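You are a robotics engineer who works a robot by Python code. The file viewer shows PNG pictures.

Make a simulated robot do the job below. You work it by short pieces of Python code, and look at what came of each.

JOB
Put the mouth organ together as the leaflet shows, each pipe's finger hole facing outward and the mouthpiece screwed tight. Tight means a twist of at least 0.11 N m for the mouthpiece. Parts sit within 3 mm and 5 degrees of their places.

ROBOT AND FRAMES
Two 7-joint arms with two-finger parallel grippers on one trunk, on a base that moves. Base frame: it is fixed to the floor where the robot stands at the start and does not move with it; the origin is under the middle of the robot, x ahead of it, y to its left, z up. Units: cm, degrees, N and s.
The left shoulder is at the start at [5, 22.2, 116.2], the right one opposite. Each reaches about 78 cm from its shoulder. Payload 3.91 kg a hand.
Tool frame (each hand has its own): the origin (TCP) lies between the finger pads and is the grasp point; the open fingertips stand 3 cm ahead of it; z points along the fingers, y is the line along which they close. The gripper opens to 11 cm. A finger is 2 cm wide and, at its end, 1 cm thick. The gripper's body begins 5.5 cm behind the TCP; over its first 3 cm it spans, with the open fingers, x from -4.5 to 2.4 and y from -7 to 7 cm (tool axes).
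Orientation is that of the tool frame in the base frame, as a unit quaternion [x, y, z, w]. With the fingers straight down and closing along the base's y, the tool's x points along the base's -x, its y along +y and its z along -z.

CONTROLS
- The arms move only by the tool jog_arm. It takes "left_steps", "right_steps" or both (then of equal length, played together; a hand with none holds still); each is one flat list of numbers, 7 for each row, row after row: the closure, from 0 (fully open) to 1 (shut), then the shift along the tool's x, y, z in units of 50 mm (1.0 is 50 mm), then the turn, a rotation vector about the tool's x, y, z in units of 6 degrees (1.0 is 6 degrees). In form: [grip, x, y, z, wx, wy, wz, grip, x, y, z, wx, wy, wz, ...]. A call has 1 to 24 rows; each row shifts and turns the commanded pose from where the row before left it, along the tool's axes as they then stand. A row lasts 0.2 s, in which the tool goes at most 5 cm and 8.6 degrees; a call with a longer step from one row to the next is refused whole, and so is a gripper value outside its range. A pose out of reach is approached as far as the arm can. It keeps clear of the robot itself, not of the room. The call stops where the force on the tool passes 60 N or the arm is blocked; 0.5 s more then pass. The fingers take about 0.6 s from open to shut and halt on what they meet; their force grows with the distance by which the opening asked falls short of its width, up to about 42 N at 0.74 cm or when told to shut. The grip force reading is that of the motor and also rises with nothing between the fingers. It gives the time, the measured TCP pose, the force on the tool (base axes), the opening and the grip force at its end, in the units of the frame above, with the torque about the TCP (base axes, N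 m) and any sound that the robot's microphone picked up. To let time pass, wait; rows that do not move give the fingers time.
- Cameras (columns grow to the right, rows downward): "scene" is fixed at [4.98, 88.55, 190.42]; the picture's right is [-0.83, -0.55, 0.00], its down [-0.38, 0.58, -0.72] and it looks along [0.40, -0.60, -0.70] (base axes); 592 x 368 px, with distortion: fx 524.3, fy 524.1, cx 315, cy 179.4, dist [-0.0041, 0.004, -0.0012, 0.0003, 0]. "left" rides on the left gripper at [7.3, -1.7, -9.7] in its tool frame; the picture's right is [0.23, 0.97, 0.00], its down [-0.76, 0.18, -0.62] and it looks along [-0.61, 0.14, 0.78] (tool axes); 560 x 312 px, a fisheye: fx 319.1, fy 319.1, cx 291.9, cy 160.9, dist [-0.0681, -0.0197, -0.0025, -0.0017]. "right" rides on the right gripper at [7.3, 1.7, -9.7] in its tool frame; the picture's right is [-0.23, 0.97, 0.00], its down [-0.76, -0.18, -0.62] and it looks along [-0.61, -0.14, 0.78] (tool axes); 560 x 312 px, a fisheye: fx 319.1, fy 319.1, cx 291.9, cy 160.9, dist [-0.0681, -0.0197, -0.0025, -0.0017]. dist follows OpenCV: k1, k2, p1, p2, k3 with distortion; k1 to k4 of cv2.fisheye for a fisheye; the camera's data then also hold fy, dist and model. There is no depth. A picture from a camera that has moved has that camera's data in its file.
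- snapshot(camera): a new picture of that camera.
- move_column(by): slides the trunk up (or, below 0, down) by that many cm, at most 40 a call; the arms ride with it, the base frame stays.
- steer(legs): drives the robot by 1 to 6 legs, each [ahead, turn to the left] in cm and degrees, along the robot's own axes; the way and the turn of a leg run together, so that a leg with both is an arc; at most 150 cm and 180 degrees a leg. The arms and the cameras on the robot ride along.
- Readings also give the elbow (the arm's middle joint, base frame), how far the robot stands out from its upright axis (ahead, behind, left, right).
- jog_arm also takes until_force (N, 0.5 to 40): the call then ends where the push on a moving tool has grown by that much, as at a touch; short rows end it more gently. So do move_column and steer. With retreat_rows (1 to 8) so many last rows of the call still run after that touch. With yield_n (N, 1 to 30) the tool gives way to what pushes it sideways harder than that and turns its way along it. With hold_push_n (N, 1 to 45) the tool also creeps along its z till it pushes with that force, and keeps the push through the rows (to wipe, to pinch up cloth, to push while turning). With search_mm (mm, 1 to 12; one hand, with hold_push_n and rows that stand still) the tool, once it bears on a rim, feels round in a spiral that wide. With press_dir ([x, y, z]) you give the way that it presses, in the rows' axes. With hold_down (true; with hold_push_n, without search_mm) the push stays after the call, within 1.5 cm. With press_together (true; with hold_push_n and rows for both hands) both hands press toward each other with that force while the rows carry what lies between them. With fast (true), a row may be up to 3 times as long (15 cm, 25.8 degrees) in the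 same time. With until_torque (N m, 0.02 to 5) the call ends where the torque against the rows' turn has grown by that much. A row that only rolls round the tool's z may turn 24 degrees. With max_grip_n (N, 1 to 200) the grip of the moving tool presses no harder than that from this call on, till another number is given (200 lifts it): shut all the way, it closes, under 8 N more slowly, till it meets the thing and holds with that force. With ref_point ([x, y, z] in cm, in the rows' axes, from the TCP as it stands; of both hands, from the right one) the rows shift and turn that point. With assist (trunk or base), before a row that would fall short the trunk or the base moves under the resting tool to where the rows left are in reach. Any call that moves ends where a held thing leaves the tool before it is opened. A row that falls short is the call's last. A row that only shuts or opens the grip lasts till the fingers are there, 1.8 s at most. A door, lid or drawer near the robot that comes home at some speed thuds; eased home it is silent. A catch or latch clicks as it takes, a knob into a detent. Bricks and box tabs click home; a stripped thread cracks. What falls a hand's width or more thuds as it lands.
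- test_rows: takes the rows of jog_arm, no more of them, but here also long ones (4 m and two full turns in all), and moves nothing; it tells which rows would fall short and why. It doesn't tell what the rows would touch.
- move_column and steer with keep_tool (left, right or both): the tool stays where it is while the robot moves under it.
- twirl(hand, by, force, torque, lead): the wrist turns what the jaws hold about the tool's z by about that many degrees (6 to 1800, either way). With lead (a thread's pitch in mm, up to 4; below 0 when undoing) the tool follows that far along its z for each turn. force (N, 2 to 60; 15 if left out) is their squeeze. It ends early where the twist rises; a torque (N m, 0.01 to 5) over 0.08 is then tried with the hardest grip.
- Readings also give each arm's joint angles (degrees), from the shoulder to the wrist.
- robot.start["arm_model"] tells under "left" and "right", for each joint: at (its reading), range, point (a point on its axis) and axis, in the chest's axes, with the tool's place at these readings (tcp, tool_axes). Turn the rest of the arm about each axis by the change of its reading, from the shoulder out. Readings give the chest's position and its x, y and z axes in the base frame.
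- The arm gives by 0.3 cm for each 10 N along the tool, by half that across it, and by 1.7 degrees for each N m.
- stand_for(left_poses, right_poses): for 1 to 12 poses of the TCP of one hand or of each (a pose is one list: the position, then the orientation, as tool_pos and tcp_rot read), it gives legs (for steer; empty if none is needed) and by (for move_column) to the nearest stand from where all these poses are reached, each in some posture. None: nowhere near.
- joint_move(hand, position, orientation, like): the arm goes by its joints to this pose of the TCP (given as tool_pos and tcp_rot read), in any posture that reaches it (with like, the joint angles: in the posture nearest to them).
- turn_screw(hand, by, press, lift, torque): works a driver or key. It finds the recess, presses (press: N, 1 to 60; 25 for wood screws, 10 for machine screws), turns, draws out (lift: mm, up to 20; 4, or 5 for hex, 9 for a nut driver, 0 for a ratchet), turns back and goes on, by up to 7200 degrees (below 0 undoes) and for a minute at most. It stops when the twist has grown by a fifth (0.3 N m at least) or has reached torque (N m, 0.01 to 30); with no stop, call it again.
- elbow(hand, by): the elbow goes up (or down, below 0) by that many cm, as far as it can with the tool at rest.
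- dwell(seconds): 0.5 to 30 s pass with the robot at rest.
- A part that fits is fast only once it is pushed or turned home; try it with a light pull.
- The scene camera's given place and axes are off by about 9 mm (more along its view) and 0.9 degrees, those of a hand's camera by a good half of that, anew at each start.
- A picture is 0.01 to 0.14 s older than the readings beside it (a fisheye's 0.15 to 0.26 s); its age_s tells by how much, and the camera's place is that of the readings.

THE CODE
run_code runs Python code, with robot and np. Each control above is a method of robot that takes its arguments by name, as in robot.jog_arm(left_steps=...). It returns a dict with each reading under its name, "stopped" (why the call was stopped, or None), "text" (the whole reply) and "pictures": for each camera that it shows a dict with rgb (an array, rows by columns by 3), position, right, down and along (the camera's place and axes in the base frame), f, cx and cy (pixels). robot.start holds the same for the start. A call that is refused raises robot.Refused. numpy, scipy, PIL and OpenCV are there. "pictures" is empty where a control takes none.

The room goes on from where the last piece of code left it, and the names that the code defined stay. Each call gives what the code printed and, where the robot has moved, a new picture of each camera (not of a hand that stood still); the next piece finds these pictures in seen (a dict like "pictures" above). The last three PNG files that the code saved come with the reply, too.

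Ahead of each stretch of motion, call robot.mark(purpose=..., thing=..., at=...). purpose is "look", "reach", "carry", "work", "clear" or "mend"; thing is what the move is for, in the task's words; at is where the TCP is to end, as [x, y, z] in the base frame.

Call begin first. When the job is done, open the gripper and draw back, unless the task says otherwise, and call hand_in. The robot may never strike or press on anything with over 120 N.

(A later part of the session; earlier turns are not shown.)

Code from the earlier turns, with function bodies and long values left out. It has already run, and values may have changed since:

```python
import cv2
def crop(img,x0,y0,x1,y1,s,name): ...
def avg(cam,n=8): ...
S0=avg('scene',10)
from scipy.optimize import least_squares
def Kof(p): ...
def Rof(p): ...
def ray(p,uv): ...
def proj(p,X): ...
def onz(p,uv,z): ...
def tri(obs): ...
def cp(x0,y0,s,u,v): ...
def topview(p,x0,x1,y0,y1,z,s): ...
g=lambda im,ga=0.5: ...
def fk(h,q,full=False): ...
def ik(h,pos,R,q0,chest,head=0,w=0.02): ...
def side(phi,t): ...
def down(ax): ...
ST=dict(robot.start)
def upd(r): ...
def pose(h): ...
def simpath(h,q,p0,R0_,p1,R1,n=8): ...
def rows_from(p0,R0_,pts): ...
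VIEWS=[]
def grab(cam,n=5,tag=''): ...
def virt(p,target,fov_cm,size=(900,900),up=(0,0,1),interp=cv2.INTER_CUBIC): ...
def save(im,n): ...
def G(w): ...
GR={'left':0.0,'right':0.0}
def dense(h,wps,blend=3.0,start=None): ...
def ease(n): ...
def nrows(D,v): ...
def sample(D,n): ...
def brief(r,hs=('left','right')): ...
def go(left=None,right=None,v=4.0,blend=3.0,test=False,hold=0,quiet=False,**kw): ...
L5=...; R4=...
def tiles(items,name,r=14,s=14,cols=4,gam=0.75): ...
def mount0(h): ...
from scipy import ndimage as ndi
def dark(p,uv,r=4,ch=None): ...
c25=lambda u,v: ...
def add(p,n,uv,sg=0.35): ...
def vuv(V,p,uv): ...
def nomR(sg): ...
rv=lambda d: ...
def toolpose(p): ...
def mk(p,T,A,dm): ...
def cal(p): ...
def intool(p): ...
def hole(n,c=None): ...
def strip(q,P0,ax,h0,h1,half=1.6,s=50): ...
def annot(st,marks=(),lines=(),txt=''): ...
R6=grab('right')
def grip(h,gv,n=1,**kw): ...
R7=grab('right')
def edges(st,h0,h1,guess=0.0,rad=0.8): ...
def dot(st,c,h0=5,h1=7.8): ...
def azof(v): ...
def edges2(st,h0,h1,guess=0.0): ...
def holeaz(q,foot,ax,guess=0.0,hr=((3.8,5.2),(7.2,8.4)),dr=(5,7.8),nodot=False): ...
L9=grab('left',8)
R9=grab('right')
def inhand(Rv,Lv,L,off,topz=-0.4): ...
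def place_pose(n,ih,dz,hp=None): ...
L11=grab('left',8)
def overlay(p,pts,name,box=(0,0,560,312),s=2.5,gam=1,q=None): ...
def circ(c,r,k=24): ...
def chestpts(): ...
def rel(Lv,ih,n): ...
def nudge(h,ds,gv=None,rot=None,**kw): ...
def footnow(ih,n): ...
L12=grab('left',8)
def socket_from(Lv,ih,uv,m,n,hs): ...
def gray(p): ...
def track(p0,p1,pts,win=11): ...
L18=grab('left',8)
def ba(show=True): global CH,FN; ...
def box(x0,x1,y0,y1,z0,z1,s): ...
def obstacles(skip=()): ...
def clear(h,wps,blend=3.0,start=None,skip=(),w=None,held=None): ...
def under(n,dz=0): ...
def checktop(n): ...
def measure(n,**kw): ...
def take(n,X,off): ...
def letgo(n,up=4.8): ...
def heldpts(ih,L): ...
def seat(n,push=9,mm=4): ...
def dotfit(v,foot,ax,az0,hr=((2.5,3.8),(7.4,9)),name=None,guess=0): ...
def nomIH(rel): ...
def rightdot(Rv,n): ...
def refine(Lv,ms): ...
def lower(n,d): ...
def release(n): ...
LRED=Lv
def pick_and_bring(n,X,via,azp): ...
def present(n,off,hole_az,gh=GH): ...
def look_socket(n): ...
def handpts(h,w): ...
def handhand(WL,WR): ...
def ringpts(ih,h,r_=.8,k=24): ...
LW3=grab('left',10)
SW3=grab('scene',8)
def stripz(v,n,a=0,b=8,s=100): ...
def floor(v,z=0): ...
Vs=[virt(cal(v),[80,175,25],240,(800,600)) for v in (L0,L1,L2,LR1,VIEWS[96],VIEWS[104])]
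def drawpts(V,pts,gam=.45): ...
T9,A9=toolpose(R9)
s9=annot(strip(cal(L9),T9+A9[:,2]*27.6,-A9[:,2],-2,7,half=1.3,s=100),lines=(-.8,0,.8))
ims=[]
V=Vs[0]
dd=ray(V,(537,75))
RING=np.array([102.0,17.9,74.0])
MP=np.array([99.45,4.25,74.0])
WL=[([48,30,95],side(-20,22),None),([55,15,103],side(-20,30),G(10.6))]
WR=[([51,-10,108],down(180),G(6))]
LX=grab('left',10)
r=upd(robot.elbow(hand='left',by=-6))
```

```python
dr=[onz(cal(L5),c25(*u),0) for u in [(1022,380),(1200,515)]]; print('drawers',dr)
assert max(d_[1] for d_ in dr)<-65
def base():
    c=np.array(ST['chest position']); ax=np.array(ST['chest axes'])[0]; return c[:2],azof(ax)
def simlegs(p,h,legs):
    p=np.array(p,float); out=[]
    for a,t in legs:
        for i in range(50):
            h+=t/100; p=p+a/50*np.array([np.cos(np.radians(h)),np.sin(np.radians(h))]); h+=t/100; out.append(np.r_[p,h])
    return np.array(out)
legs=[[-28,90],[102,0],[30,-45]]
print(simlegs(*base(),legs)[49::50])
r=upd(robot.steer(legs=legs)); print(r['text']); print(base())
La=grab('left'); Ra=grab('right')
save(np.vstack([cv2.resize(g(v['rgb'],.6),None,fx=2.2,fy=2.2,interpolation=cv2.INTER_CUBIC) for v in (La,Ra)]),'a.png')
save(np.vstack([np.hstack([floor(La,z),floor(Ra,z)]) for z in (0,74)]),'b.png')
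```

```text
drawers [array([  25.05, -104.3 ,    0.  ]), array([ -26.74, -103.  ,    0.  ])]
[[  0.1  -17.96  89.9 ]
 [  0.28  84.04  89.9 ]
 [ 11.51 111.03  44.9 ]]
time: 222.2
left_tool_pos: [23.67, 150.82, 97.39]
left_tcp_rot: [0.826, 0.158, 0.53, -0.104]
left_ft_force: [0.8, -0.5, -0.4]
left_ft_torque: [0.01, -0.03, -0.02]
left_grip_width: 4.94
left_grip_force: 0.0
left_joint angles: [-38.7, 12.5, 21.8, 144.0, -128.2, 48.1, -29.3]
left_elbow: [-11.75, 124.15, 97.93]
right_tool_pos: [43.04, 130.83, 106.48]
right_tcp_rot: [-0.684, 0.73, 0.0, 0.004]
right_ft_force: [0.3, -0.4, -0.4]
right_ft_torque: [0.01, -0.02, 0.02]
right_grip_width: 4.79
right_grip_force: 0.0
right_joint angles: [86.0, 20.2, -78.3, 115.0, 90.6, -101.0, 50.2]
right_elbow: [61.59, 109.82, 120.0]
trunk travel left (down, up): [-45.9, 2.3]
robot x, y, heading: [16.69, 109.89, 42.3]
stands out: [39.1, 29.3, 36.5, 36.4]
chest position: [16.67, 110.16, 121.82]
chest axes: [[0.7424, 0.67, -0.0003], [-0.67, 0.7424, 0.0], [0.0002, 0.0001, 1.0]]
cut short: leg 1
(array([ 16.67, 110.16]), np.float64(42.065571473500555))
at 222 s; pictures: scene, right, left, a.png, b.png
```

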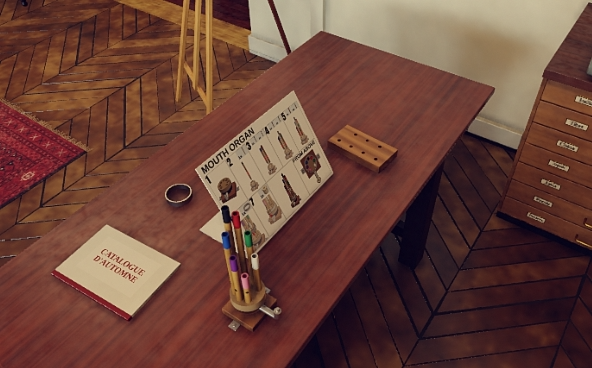

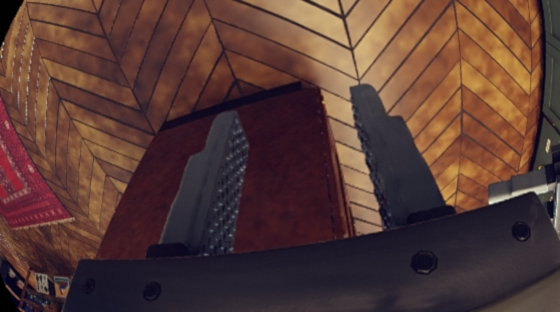

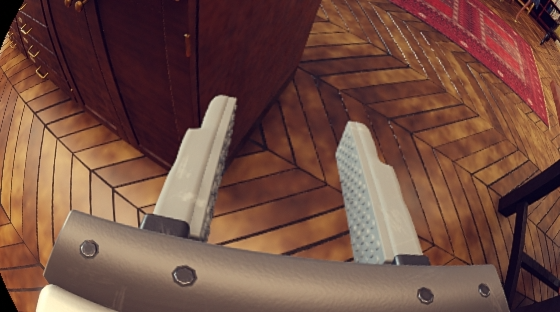

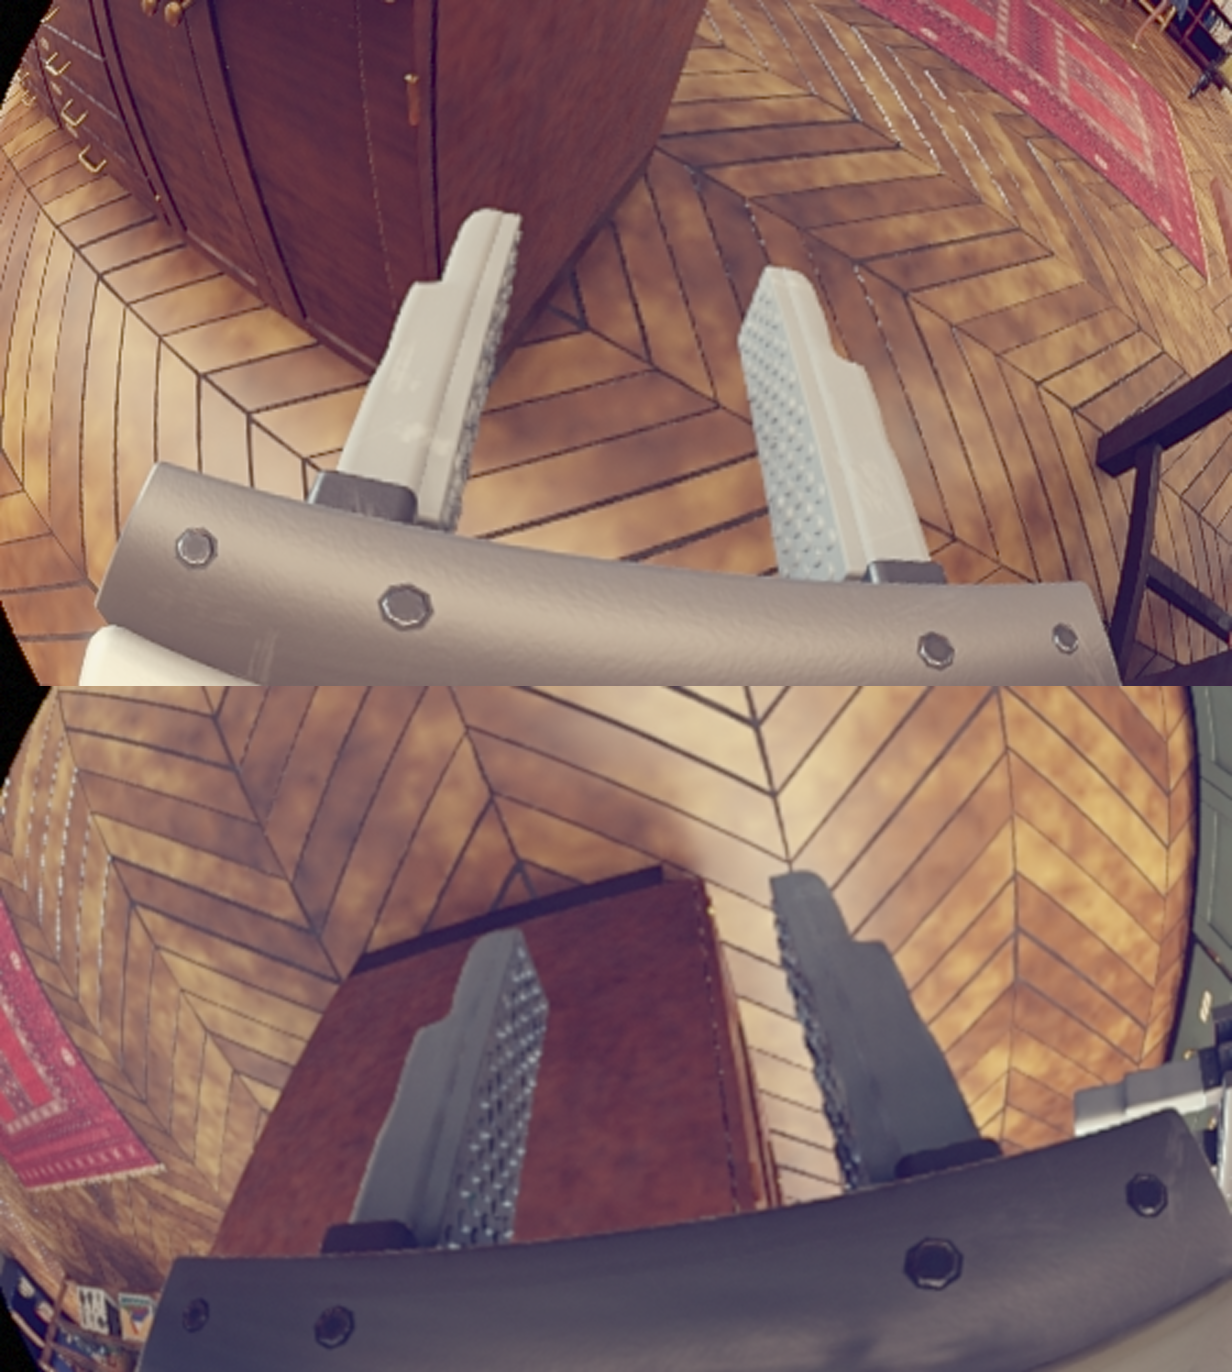

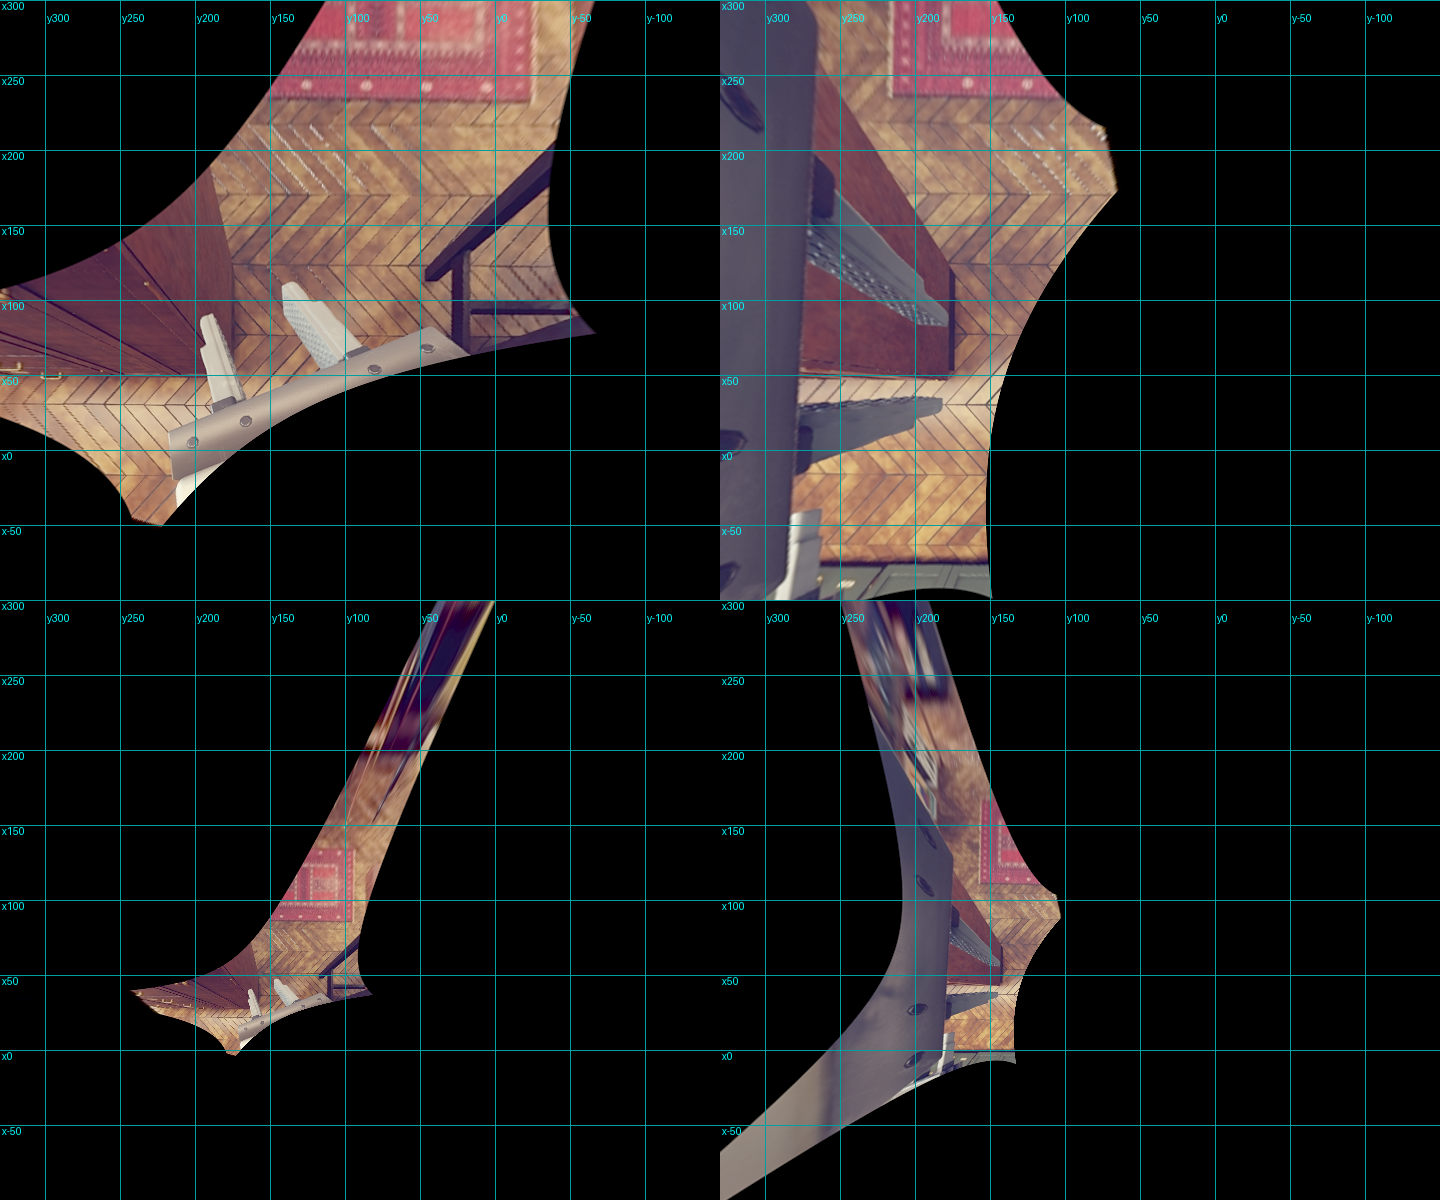

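```python
SP=grab('scene',10)
crop(SP['rgb'],205,195,295,340,7,'c.png')
legs=[[39,-42],[72,0],[66,-90]]
print(simlegs(*base(),legs)[49::50])
r=upd(robot.steer(legs=legs)); brief(r); print(base())
La=grab('left'); Ra=grab('right')
save(np.vstack([cv2.resize(g(v['rgb'],.6),None,fx=2.2,fy=2.2,interpolation=cv2.INTER_CUBIC) for v in (La,Ra)]),'a.png')
save(np.hstack([floor(La,0),floor(Ra,0)]),'b.png')
```

```text
[[ 52.25 123.87   0.07]
 [124.25 123.95   0.07]
 [166.32  81.98 -89.93]]
t 232.1 stopped: None | sound: ['cut short: leg 3']
  left [188.19, 47.69, 97.28] F [0.0, -0.2, 0.9] T [0.03, 0.02, 0.0] w 4.94 0.0 q [-38.8, 12.5, 21.9, 144.0, -128.0, 48.0, -29.4]
  right [160.52, 47.74, 106.62] F [-0.1, 0.5, 0.1] T [0.0, -0.04, 0.0] w 4.79 0.0 q [86.0, 20.2, -78.3, 115.0, 90.6, -101.0, 50.2]
(array([163.84,  81.12]), np.float64(-91.81657587101118))
at 232 s; pictures: scene, right, left, c.png, a.png, b.png
```

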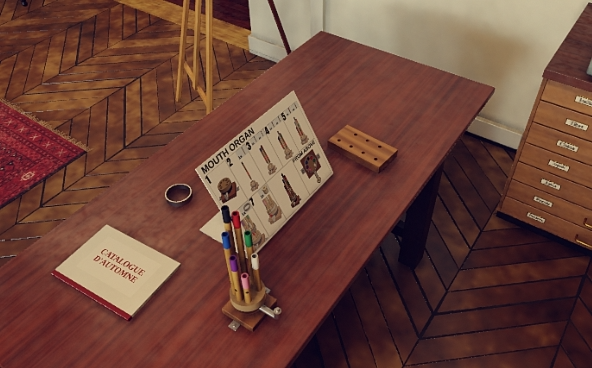

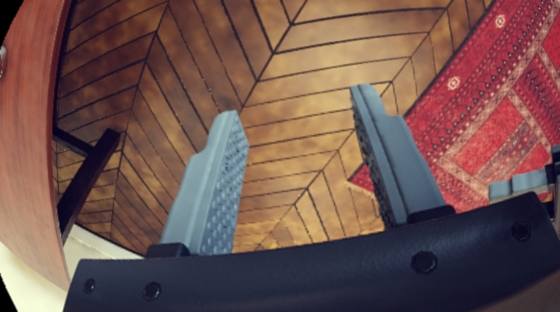

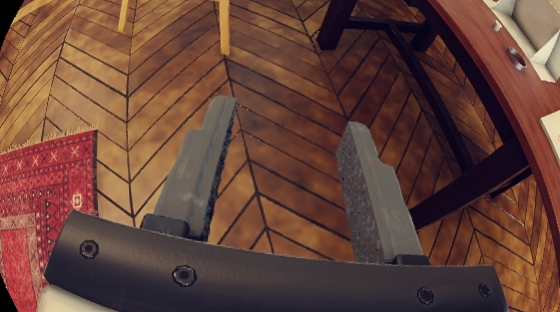

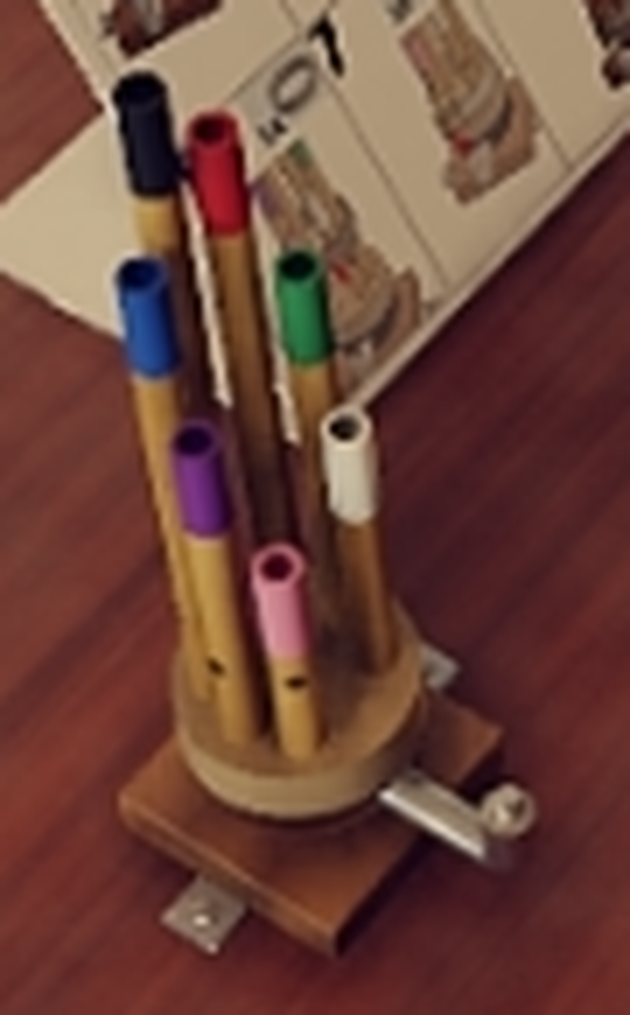

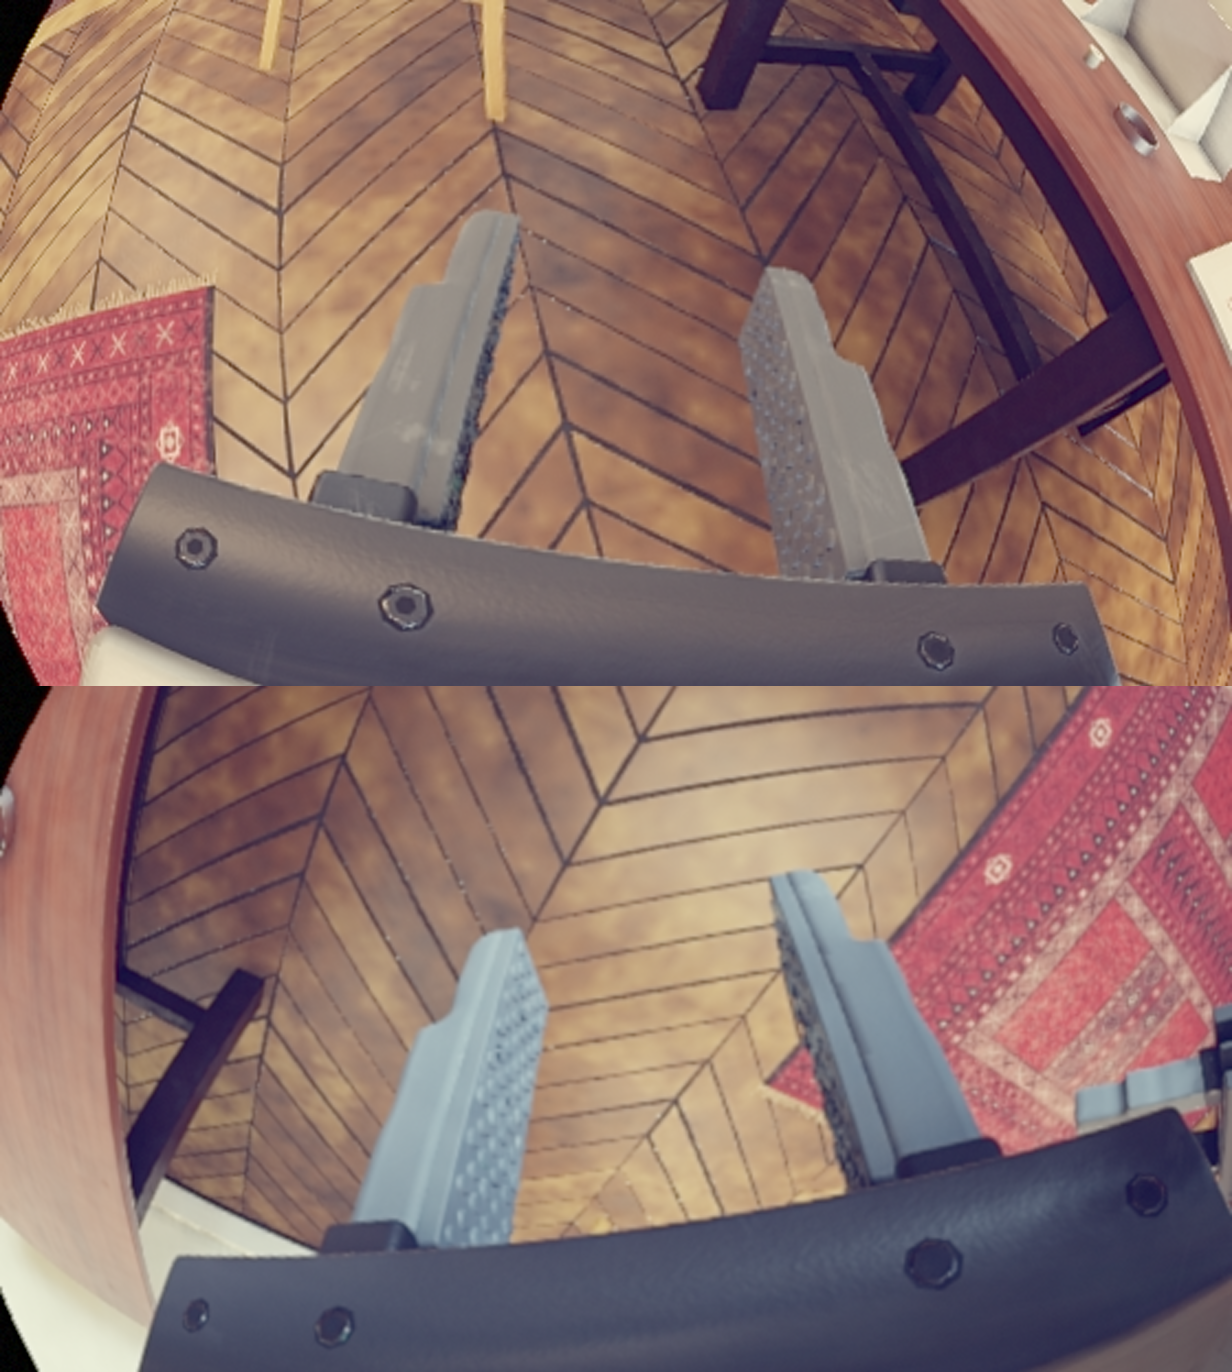

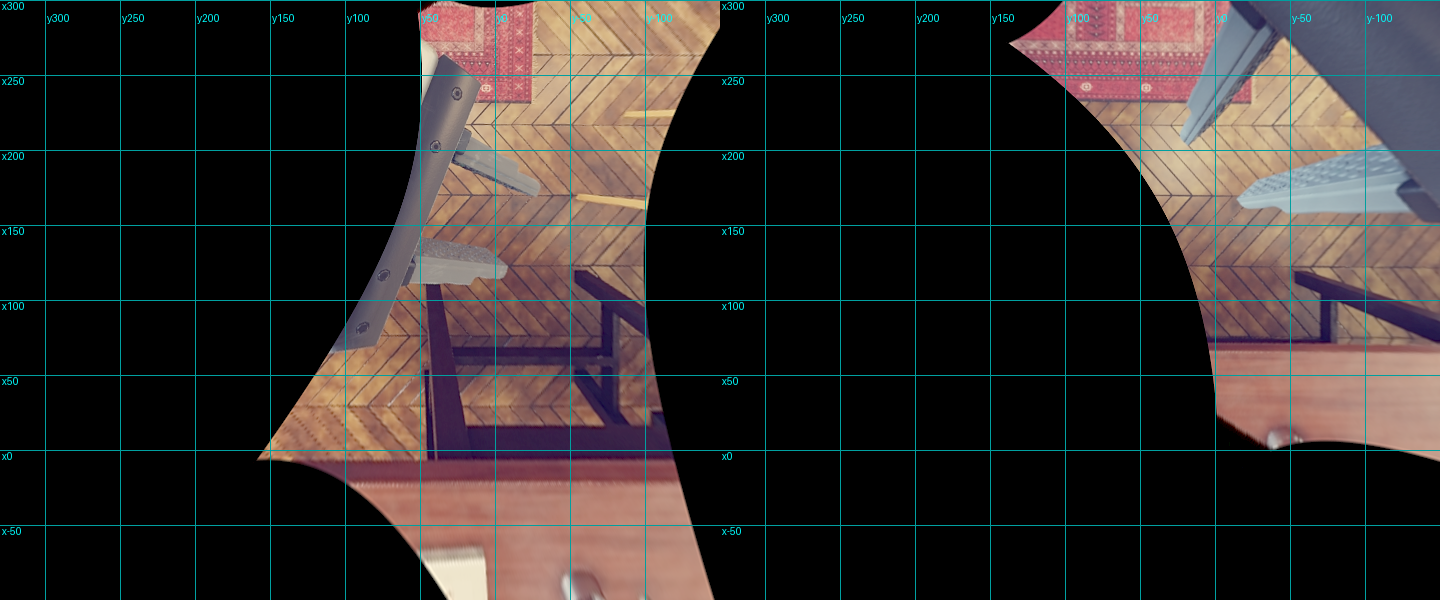

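```python
p0,h0=base()
def solvelegs(goal,hg,turn):
    f=lambda x: simlegs(*base(),[[x[0],0],[x[1],turn]])[-1,:2]-goal
    x=least_squares(f,[40,20]).x; return [[round(float(x[0]),1),0],[round(float(x[1]),1),float(turn)]]
legs=solvelegs([149,10],-166,-74); print(legs)
r=upd(robot.steer(legs=legs)); brief(r); print(base())
LF0=grab('left',8); RF0=grab('right',8); SF0=grab('scene')
pts=np.vstack([circ(RING+[0,0,2],4.2),circ(MP+[0,0,3],1.5,12)])
overlay(LF0,pts,'a.png'); overlay(RF0,pts,'b.png')
```

```text
[[54.9, 0], [22.4, -74.0]]
t 238.7 stopped: None | sound: []
  left [123.67, -22.21, 97.45] F [0.0, 0.3, 0.2] T [0.02, 0.0, 0.04] w 4.94 0.0 q [-38.7, 12.5, 21.9, 144.1, -128.1, 48.1, -29.3]
  right [116.07, 4.45, 106.57] F [0.2, 0.2, 0.6] T [0.02, 0.02, 0.03] w 4.79 0.1 q [86.0, 20.2, -78.3, 115.0, 90.5, -101.0, 50.2]
(array([149.17,  10.16]), np.float64(-166.3320030579004))
at 239 s; pictures: scene, right, left, a.png, b.png
```

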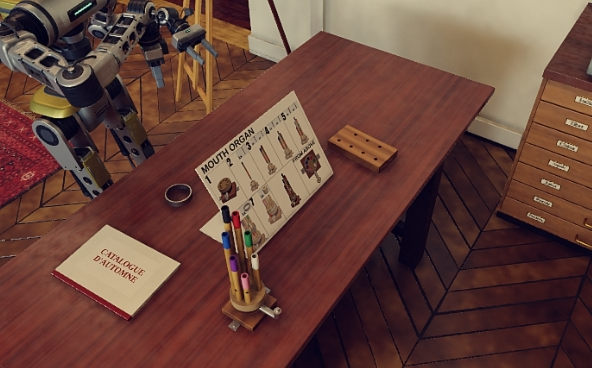

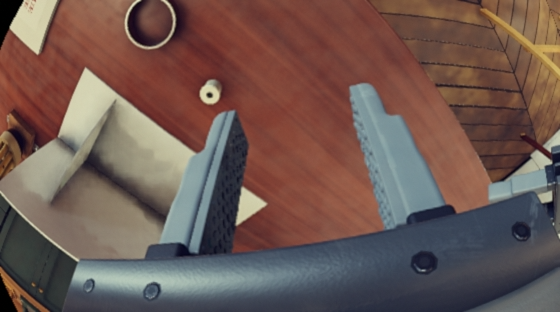

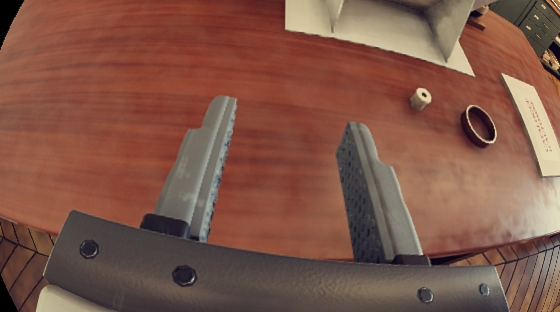

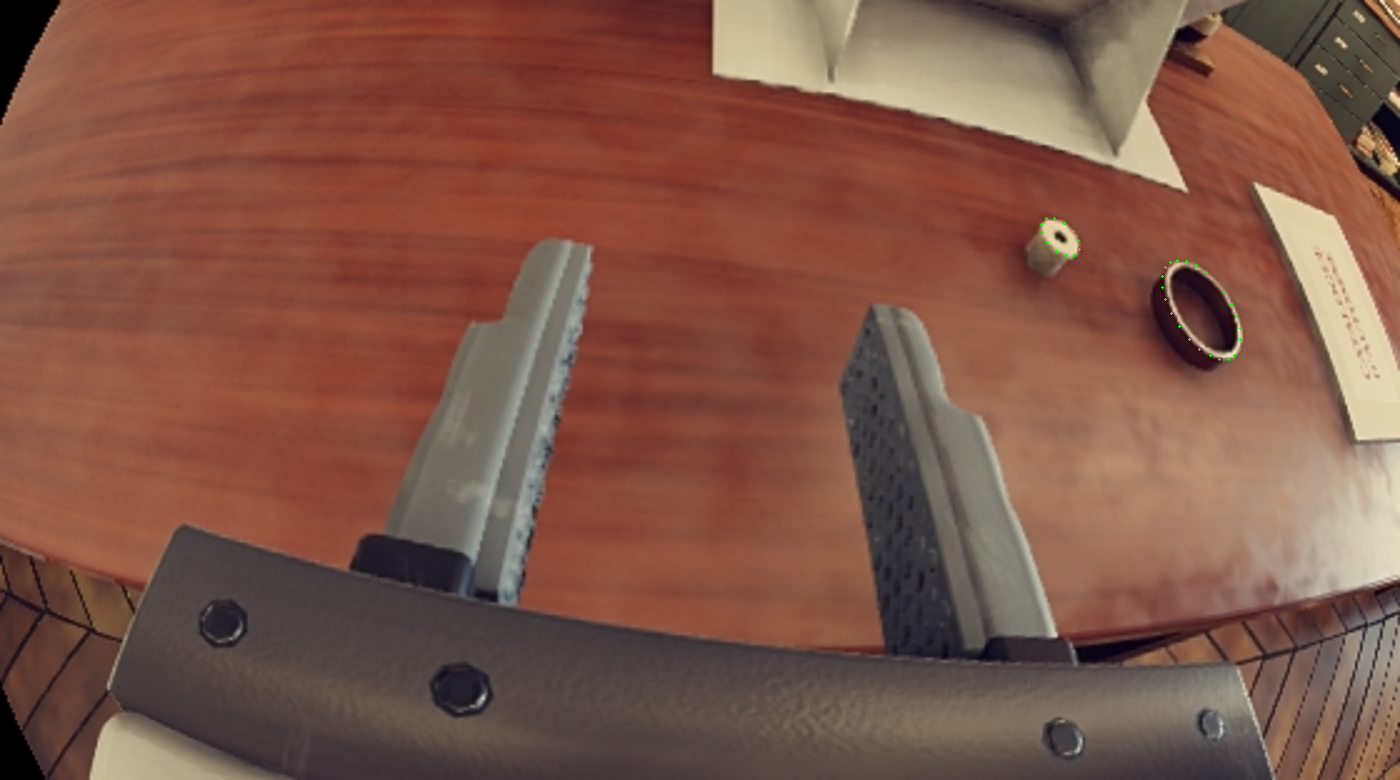

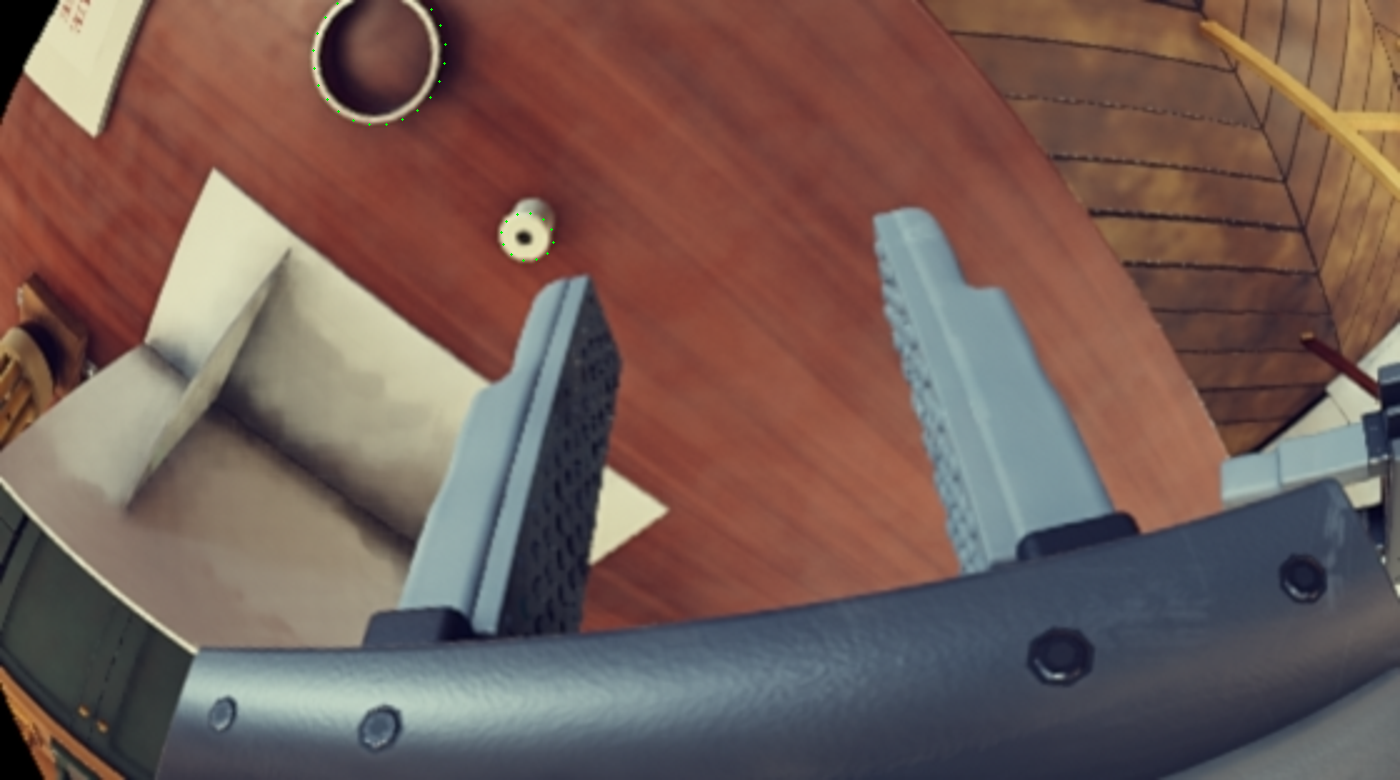

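```python
ob=[(cal(LF0),dark(LF0,c25(1060,238),5)),(cal(RF0),dark(RF0,c25(524,237),7)),(cal(R4),dark(R4,c25(244,394),4))]
for v in (R6,R7): ob.append((cal(v),dark(v,proj(cal(v),MP+[0,0,3]),4)))
print(tri(ob)); print(tri(ob[:2]))
save(np.vstack([np.hstack([virt(cal(v),MP+[0,0,1.5],7,(600,600))['rgb'] for v in (LF0,RF0)]),np.hstack([topview(cal(v),97,107,12.9,22.9,76,60)[:600,:600] for v in (LF0,RF0)])]),'a.png')
def ringfit(q,c,z,r0=4.0,k=72):
    P=[];Wd=[]; rs=np.arange(r0-.7,r0+.7,.02); im=q['rgb'].mean(2)
    for a in np.linspace(0,2*np.pi,k,endpoint=False):
        X=np.c_[c[0]+rs*np.cos(a),c[1]+rs*np.sin(a),np.full(len(rs),z)]; uv=proj(q,X)
        if uv.min()<1 or uv[:,0].max()>558: continue
        pr=ndi.map_coordinates(im,[uv[:,1],uv[:,0]],order=3); i=pr.argmax(); w=np.clip(pr-(pr.max()+max(pr[0],pr[-1]))/2,0,None)
        if w.sum()>0: P.append((X*w[:,None]).sum(0)[:2]/w.sum()); Wd.append((w>0).sum()*.02)
    P=np.array(P); s=least_squares(lambda x: np.linalg.norm(P-x[:2],axis=1)-x[2],[c[0],c[1],r0],loss='cauchy',f_scale=.04)
    return s.x,np.median(np.abs(s.fun)),np.median(Wd)
for z in (75.8,76,76.2):
    print(z,[ringfit(cal(v),RING,z) for v in (LF0,RF0,S0,R6)])
```

```text
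(array([99.41,  4.29, 76.98]), [array([ 0.1, -0.3]), array([ 0.9, -0.4]), array([-0.3,  0.2]), array([-0.1,  0.5]), array([ 0.7, -0.4])])
(array([99.28,  4.35, 76.87]), [array([-0.1, -0.4]), array([ 0.2, -0.4])])
75.8 [(array([101.81,  18.43,   3.91]), np.float64(0.016596838995286634), np.float64(0.34)), (array([101.74,  18.12,   3.88]), np.float64(0.00636530840477767), np.float64(0.38)), (array([102.19,  17.91,   3.88]), np.float64(0.016483873420520823), np.float64(0.46)), (array([102.25,  18.38,   3.94]), np.float64(0.04753010536847602), np.float64(0.4))]
76 [(array([101.97,  18.17,   3.88]), np.float64(0.01760368694000869), np.float64(0.38)), (array([101.84,  18.08,   3.86]), np.float64(0.007290301065146831), np.float64(0.38)), (array([102.02,  18.04,   3.87]), np.float64(0.01714957285307106), np.float64(0.48)), (array([102.09,  18.07,   3.91]), np.float64(0.04706849562707083), np.float64(0.54))]
76.2 [(array([102.13,  17.9 ,   3.86]), np.float64(0.017375967351235033), np.float64(0.42)), (array([101.93,  18.04,   3.84]), np.float64(0.006552782262325696), np.float64(0.38)), (array([101.85,  18.16,   3.86]), np.float64(0.017967879636492823), np.float64(0.42)), (array([101.93,  17.74,   3.88]), np.float64(0.0405111136230889), np.float64(0.59))]
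at 239 s; pictures: a.png
```

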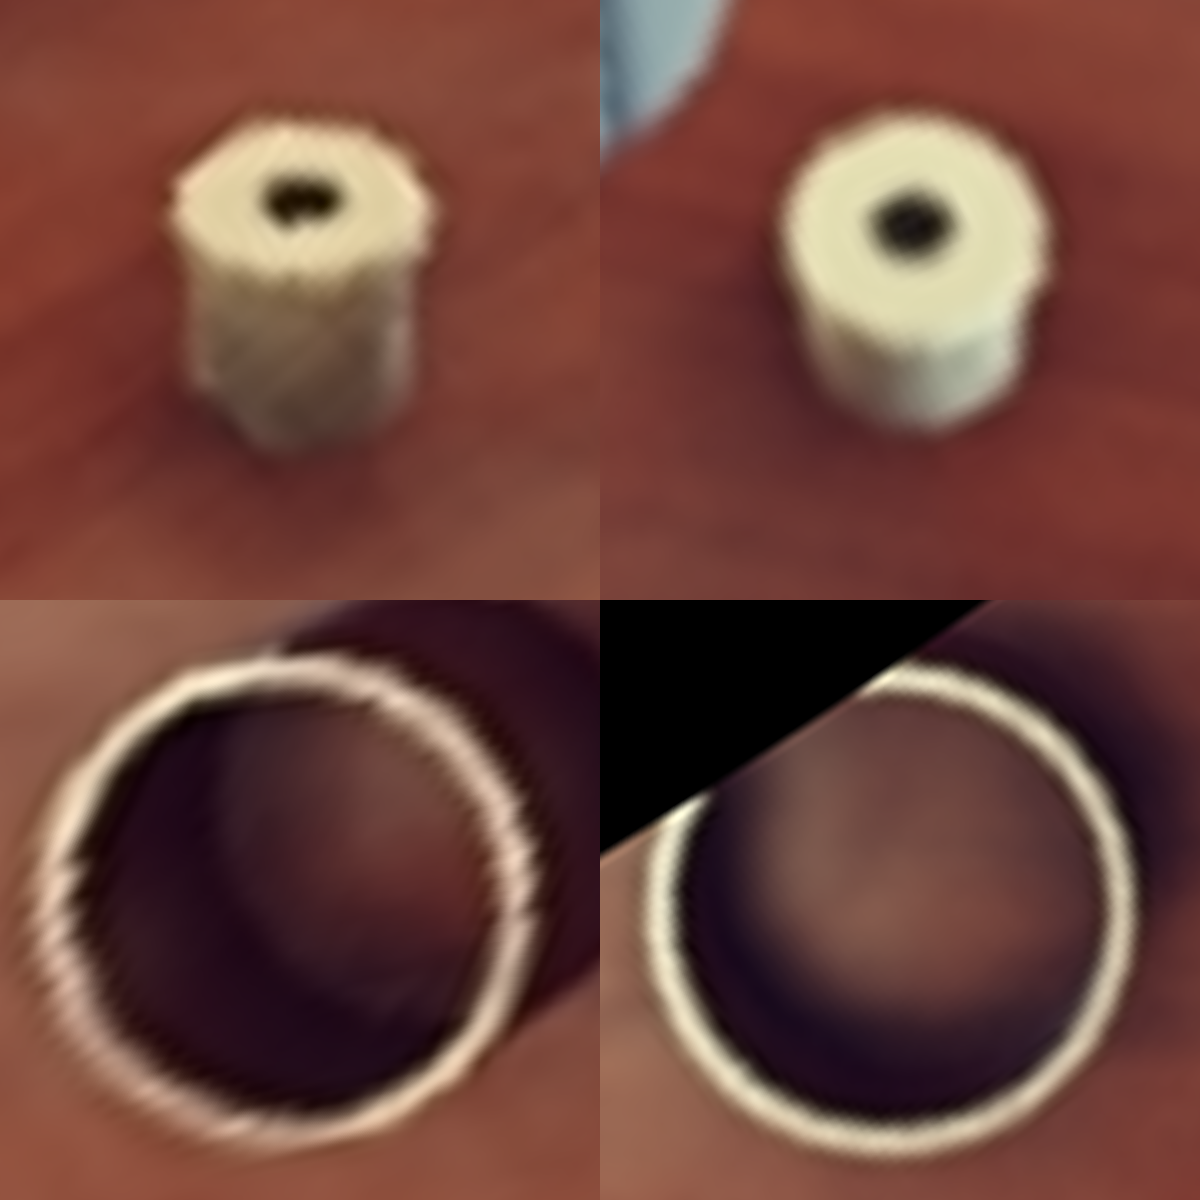

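```python
RING=np.array([101.95,18.08,74.0]); MP=np.array([99.35,4.32,74.0])
def ok(left=None,right=None,v=4.0,blend=3.0):
    W={h:w for h,w in (('left',left),('right',right)) if w}
    Ds={h:dense(h,w,blend) for h,w in W.items()}; n=min(24,max(nrows(D,v) for D in Ds.values()))
    t=robot.test_rows(**{h+'_steps':rows_from(*pose(h),sample(D,n)) for h,D in Ds.items()})['text']; print(t); return t.startswith('every row')
gp=MP+[0,0,4.4]
WR=[(gp+[0,0,7],down(25),G(5.2)),(gp,None,None)]
clear('right',WR)
assert ok(right=WR)
robot.mark(purpose='reach',thing='mouthpiece',at=gp.tolist())
r=go(right=WR,v=3.3)
RM=grab('right',8); LM=grab('left',8)
uv=dark(RM,proj(cal(RM),MP+[0,0,2.95]),16); T,A=toolpose(RM)
print(uv,onz(intool(RM),uv,T[2]-76.95))
overlay(RM,circ(MP+[0,0,2.95],1.5),'a.png',box=(200,60,400,200),s=6)
save(virt(cal(LM),MP+[0,0,3],14)['rgb'],'b.png')
```

```text
clearance [((1.4, 1.0), ('finger', 'table')), ((6.31, 1.0), ('body', 'leaflet')), ((9.82, 1.0), ('finger', 'leaflet')), ((9.9, 1.0), ('body', 'table')), ((12.7, 1.0), ('cam', 'table')), ((18.65, 1.0), ('cam', 'leaflet'))]
every row is in reach
t 241.4 stopped: None | sound: []
  right [99.56, 4.21, 78.45] F [-0.4, -0.2, 0.6] T [-0.01, -0.01, 0.0] w 5.09 0.0 q [61.2, 10.4, -89.4, 57.1, 68.0, -71.3, 38.9]
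   err right [ 0.21 -0.11  0.05] [-0.    0.   -0.04]
[296.09 133.66] [ 0.11 -0.01  1.49]
at 241 s; pictures: scene, right, a.png, b.png
```

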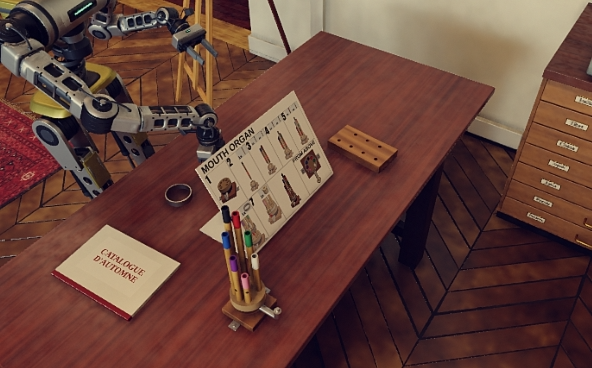

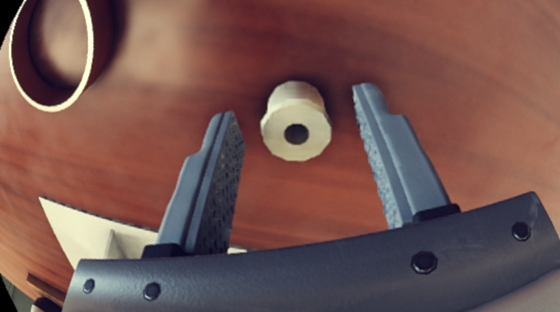

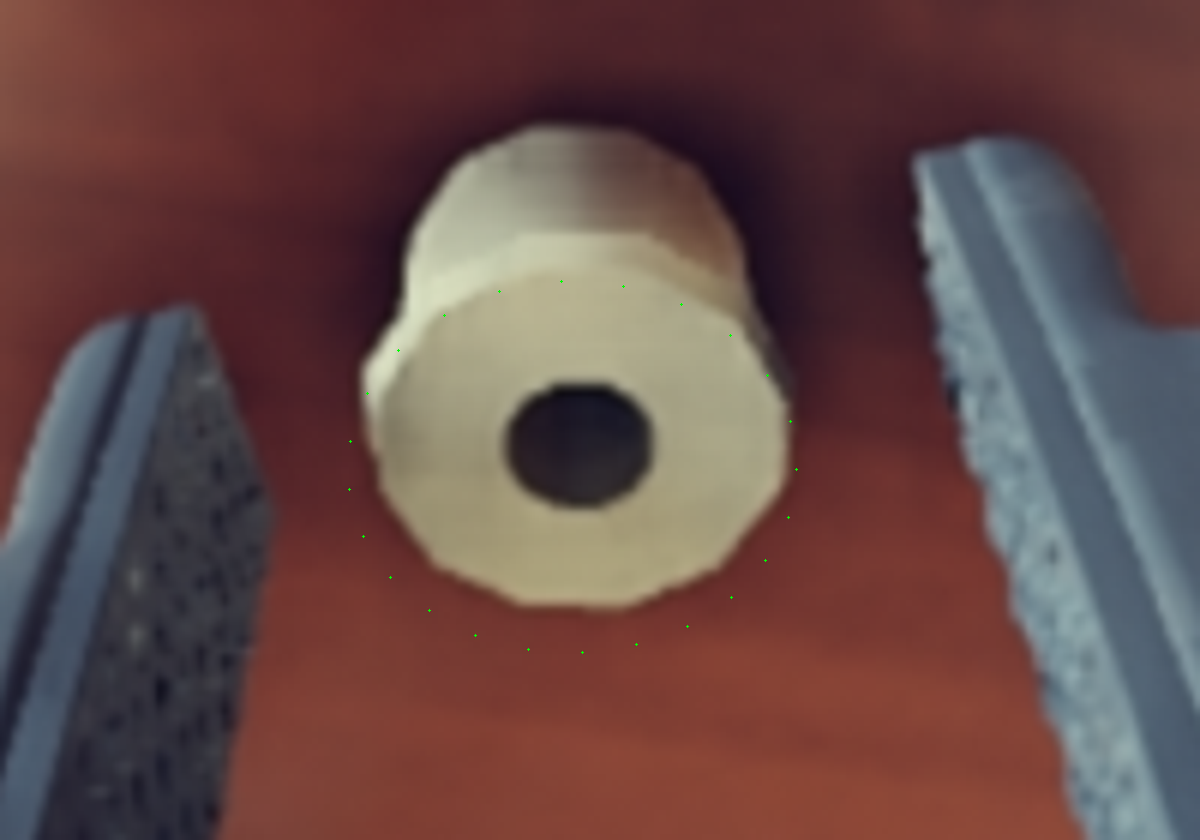

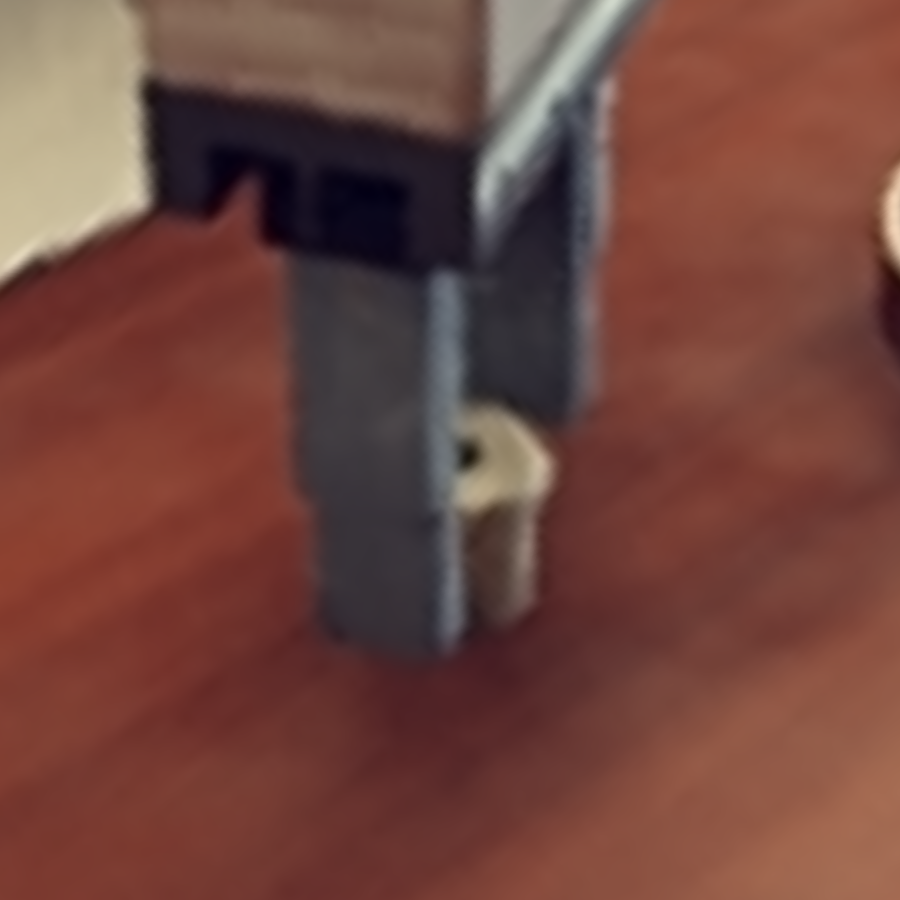

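```python
r=grip('right',1.0,max_grip_n=22)
RM2=grab('right',8); LM2=grab('left',8)
uv=dark(RM2,(296,133.6),16); print(uv)
crop(RM2['rgb'],200,60,400,200,6,'a.png')
TR=30; RH=150; RR=side(RH,TR); GRZ=1.5
gring=RING+[0,0,GRZ]-RR[:,2]*2.2
pre=gring-RR[:,2]*2+[0,0,3.5]
p,R=pose('right')
WR=[(p+[0,0,8],None,None),([113,16,113],down(14),None)]
WL=[([118,-14,92],side(160,28),G(11)),([110,4,84],RR,None),(pre,None,None)]
clear('left',WL); handhand(WL,WR); ok(WL,WR)
print(robot.test_rows(left_steps=rows_from(*pose('left'),[(w[0],RR,0) for w in WL]+[(gring,RR,0)]))['text'])
```

```text
t 243.3 stopped: None | sound: []
  left [123.66, -22.2, 97.45] F [0.2, -0.2, -0.6] T [-0.02, 0.04, 0.02] w 4.94 0.0 q [-38.7, 12.5, 21.9, 144.2, -128.1, 48.2, -29.2]
  right [99.61, 4.21, 78.49] F [-0.4, -0.4, 0.2] T [-0.02, 0.02, -0.02] w 2.57 20.1 q [61.2, 10.5, -89.4, 57.4, 67.9, -71.3, 39.0]
[297.29 136.38]
clearance [((4.73, 1.0), ('finger', 'table')), ((5.95, 1.0), ('body', 'table')), ((12.77, 1.0), ('finger', 'leaflet')), ((16.1, 1.0), ('cam', 'table')), ((18.96, 1.0), ('body', 'leaflet')), ((20.42, 1.0), ('cam', 'leaflet'))]
[(np.float64(7.8), ('cam', 'finger')), (np.float64(8.45), ('cam', 'body')), (np.float64(10.62), ('finger', 'finger')), (np.float64(11.88), ('finger', 'body'))]
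left hand would fall short: row 10, 11, 12, 13, 14 (row 10: the arm would meet the robot's body; short by 3.6 cm and 1.0 degrees; another posture of the arm reaches the last pose; with assist the robot looks for a place from which the rows are in reach)
left hand would fall short: row 2, 3, 4 (row 2: the arm would meet the robot's body; short by 0.8 cm and 0.0 degrees; another posture of the arm reaches the last pose; with assist the robot looks for a place from which the rows are in reach)
at 243 s; pictures: scene, right, a.png
```

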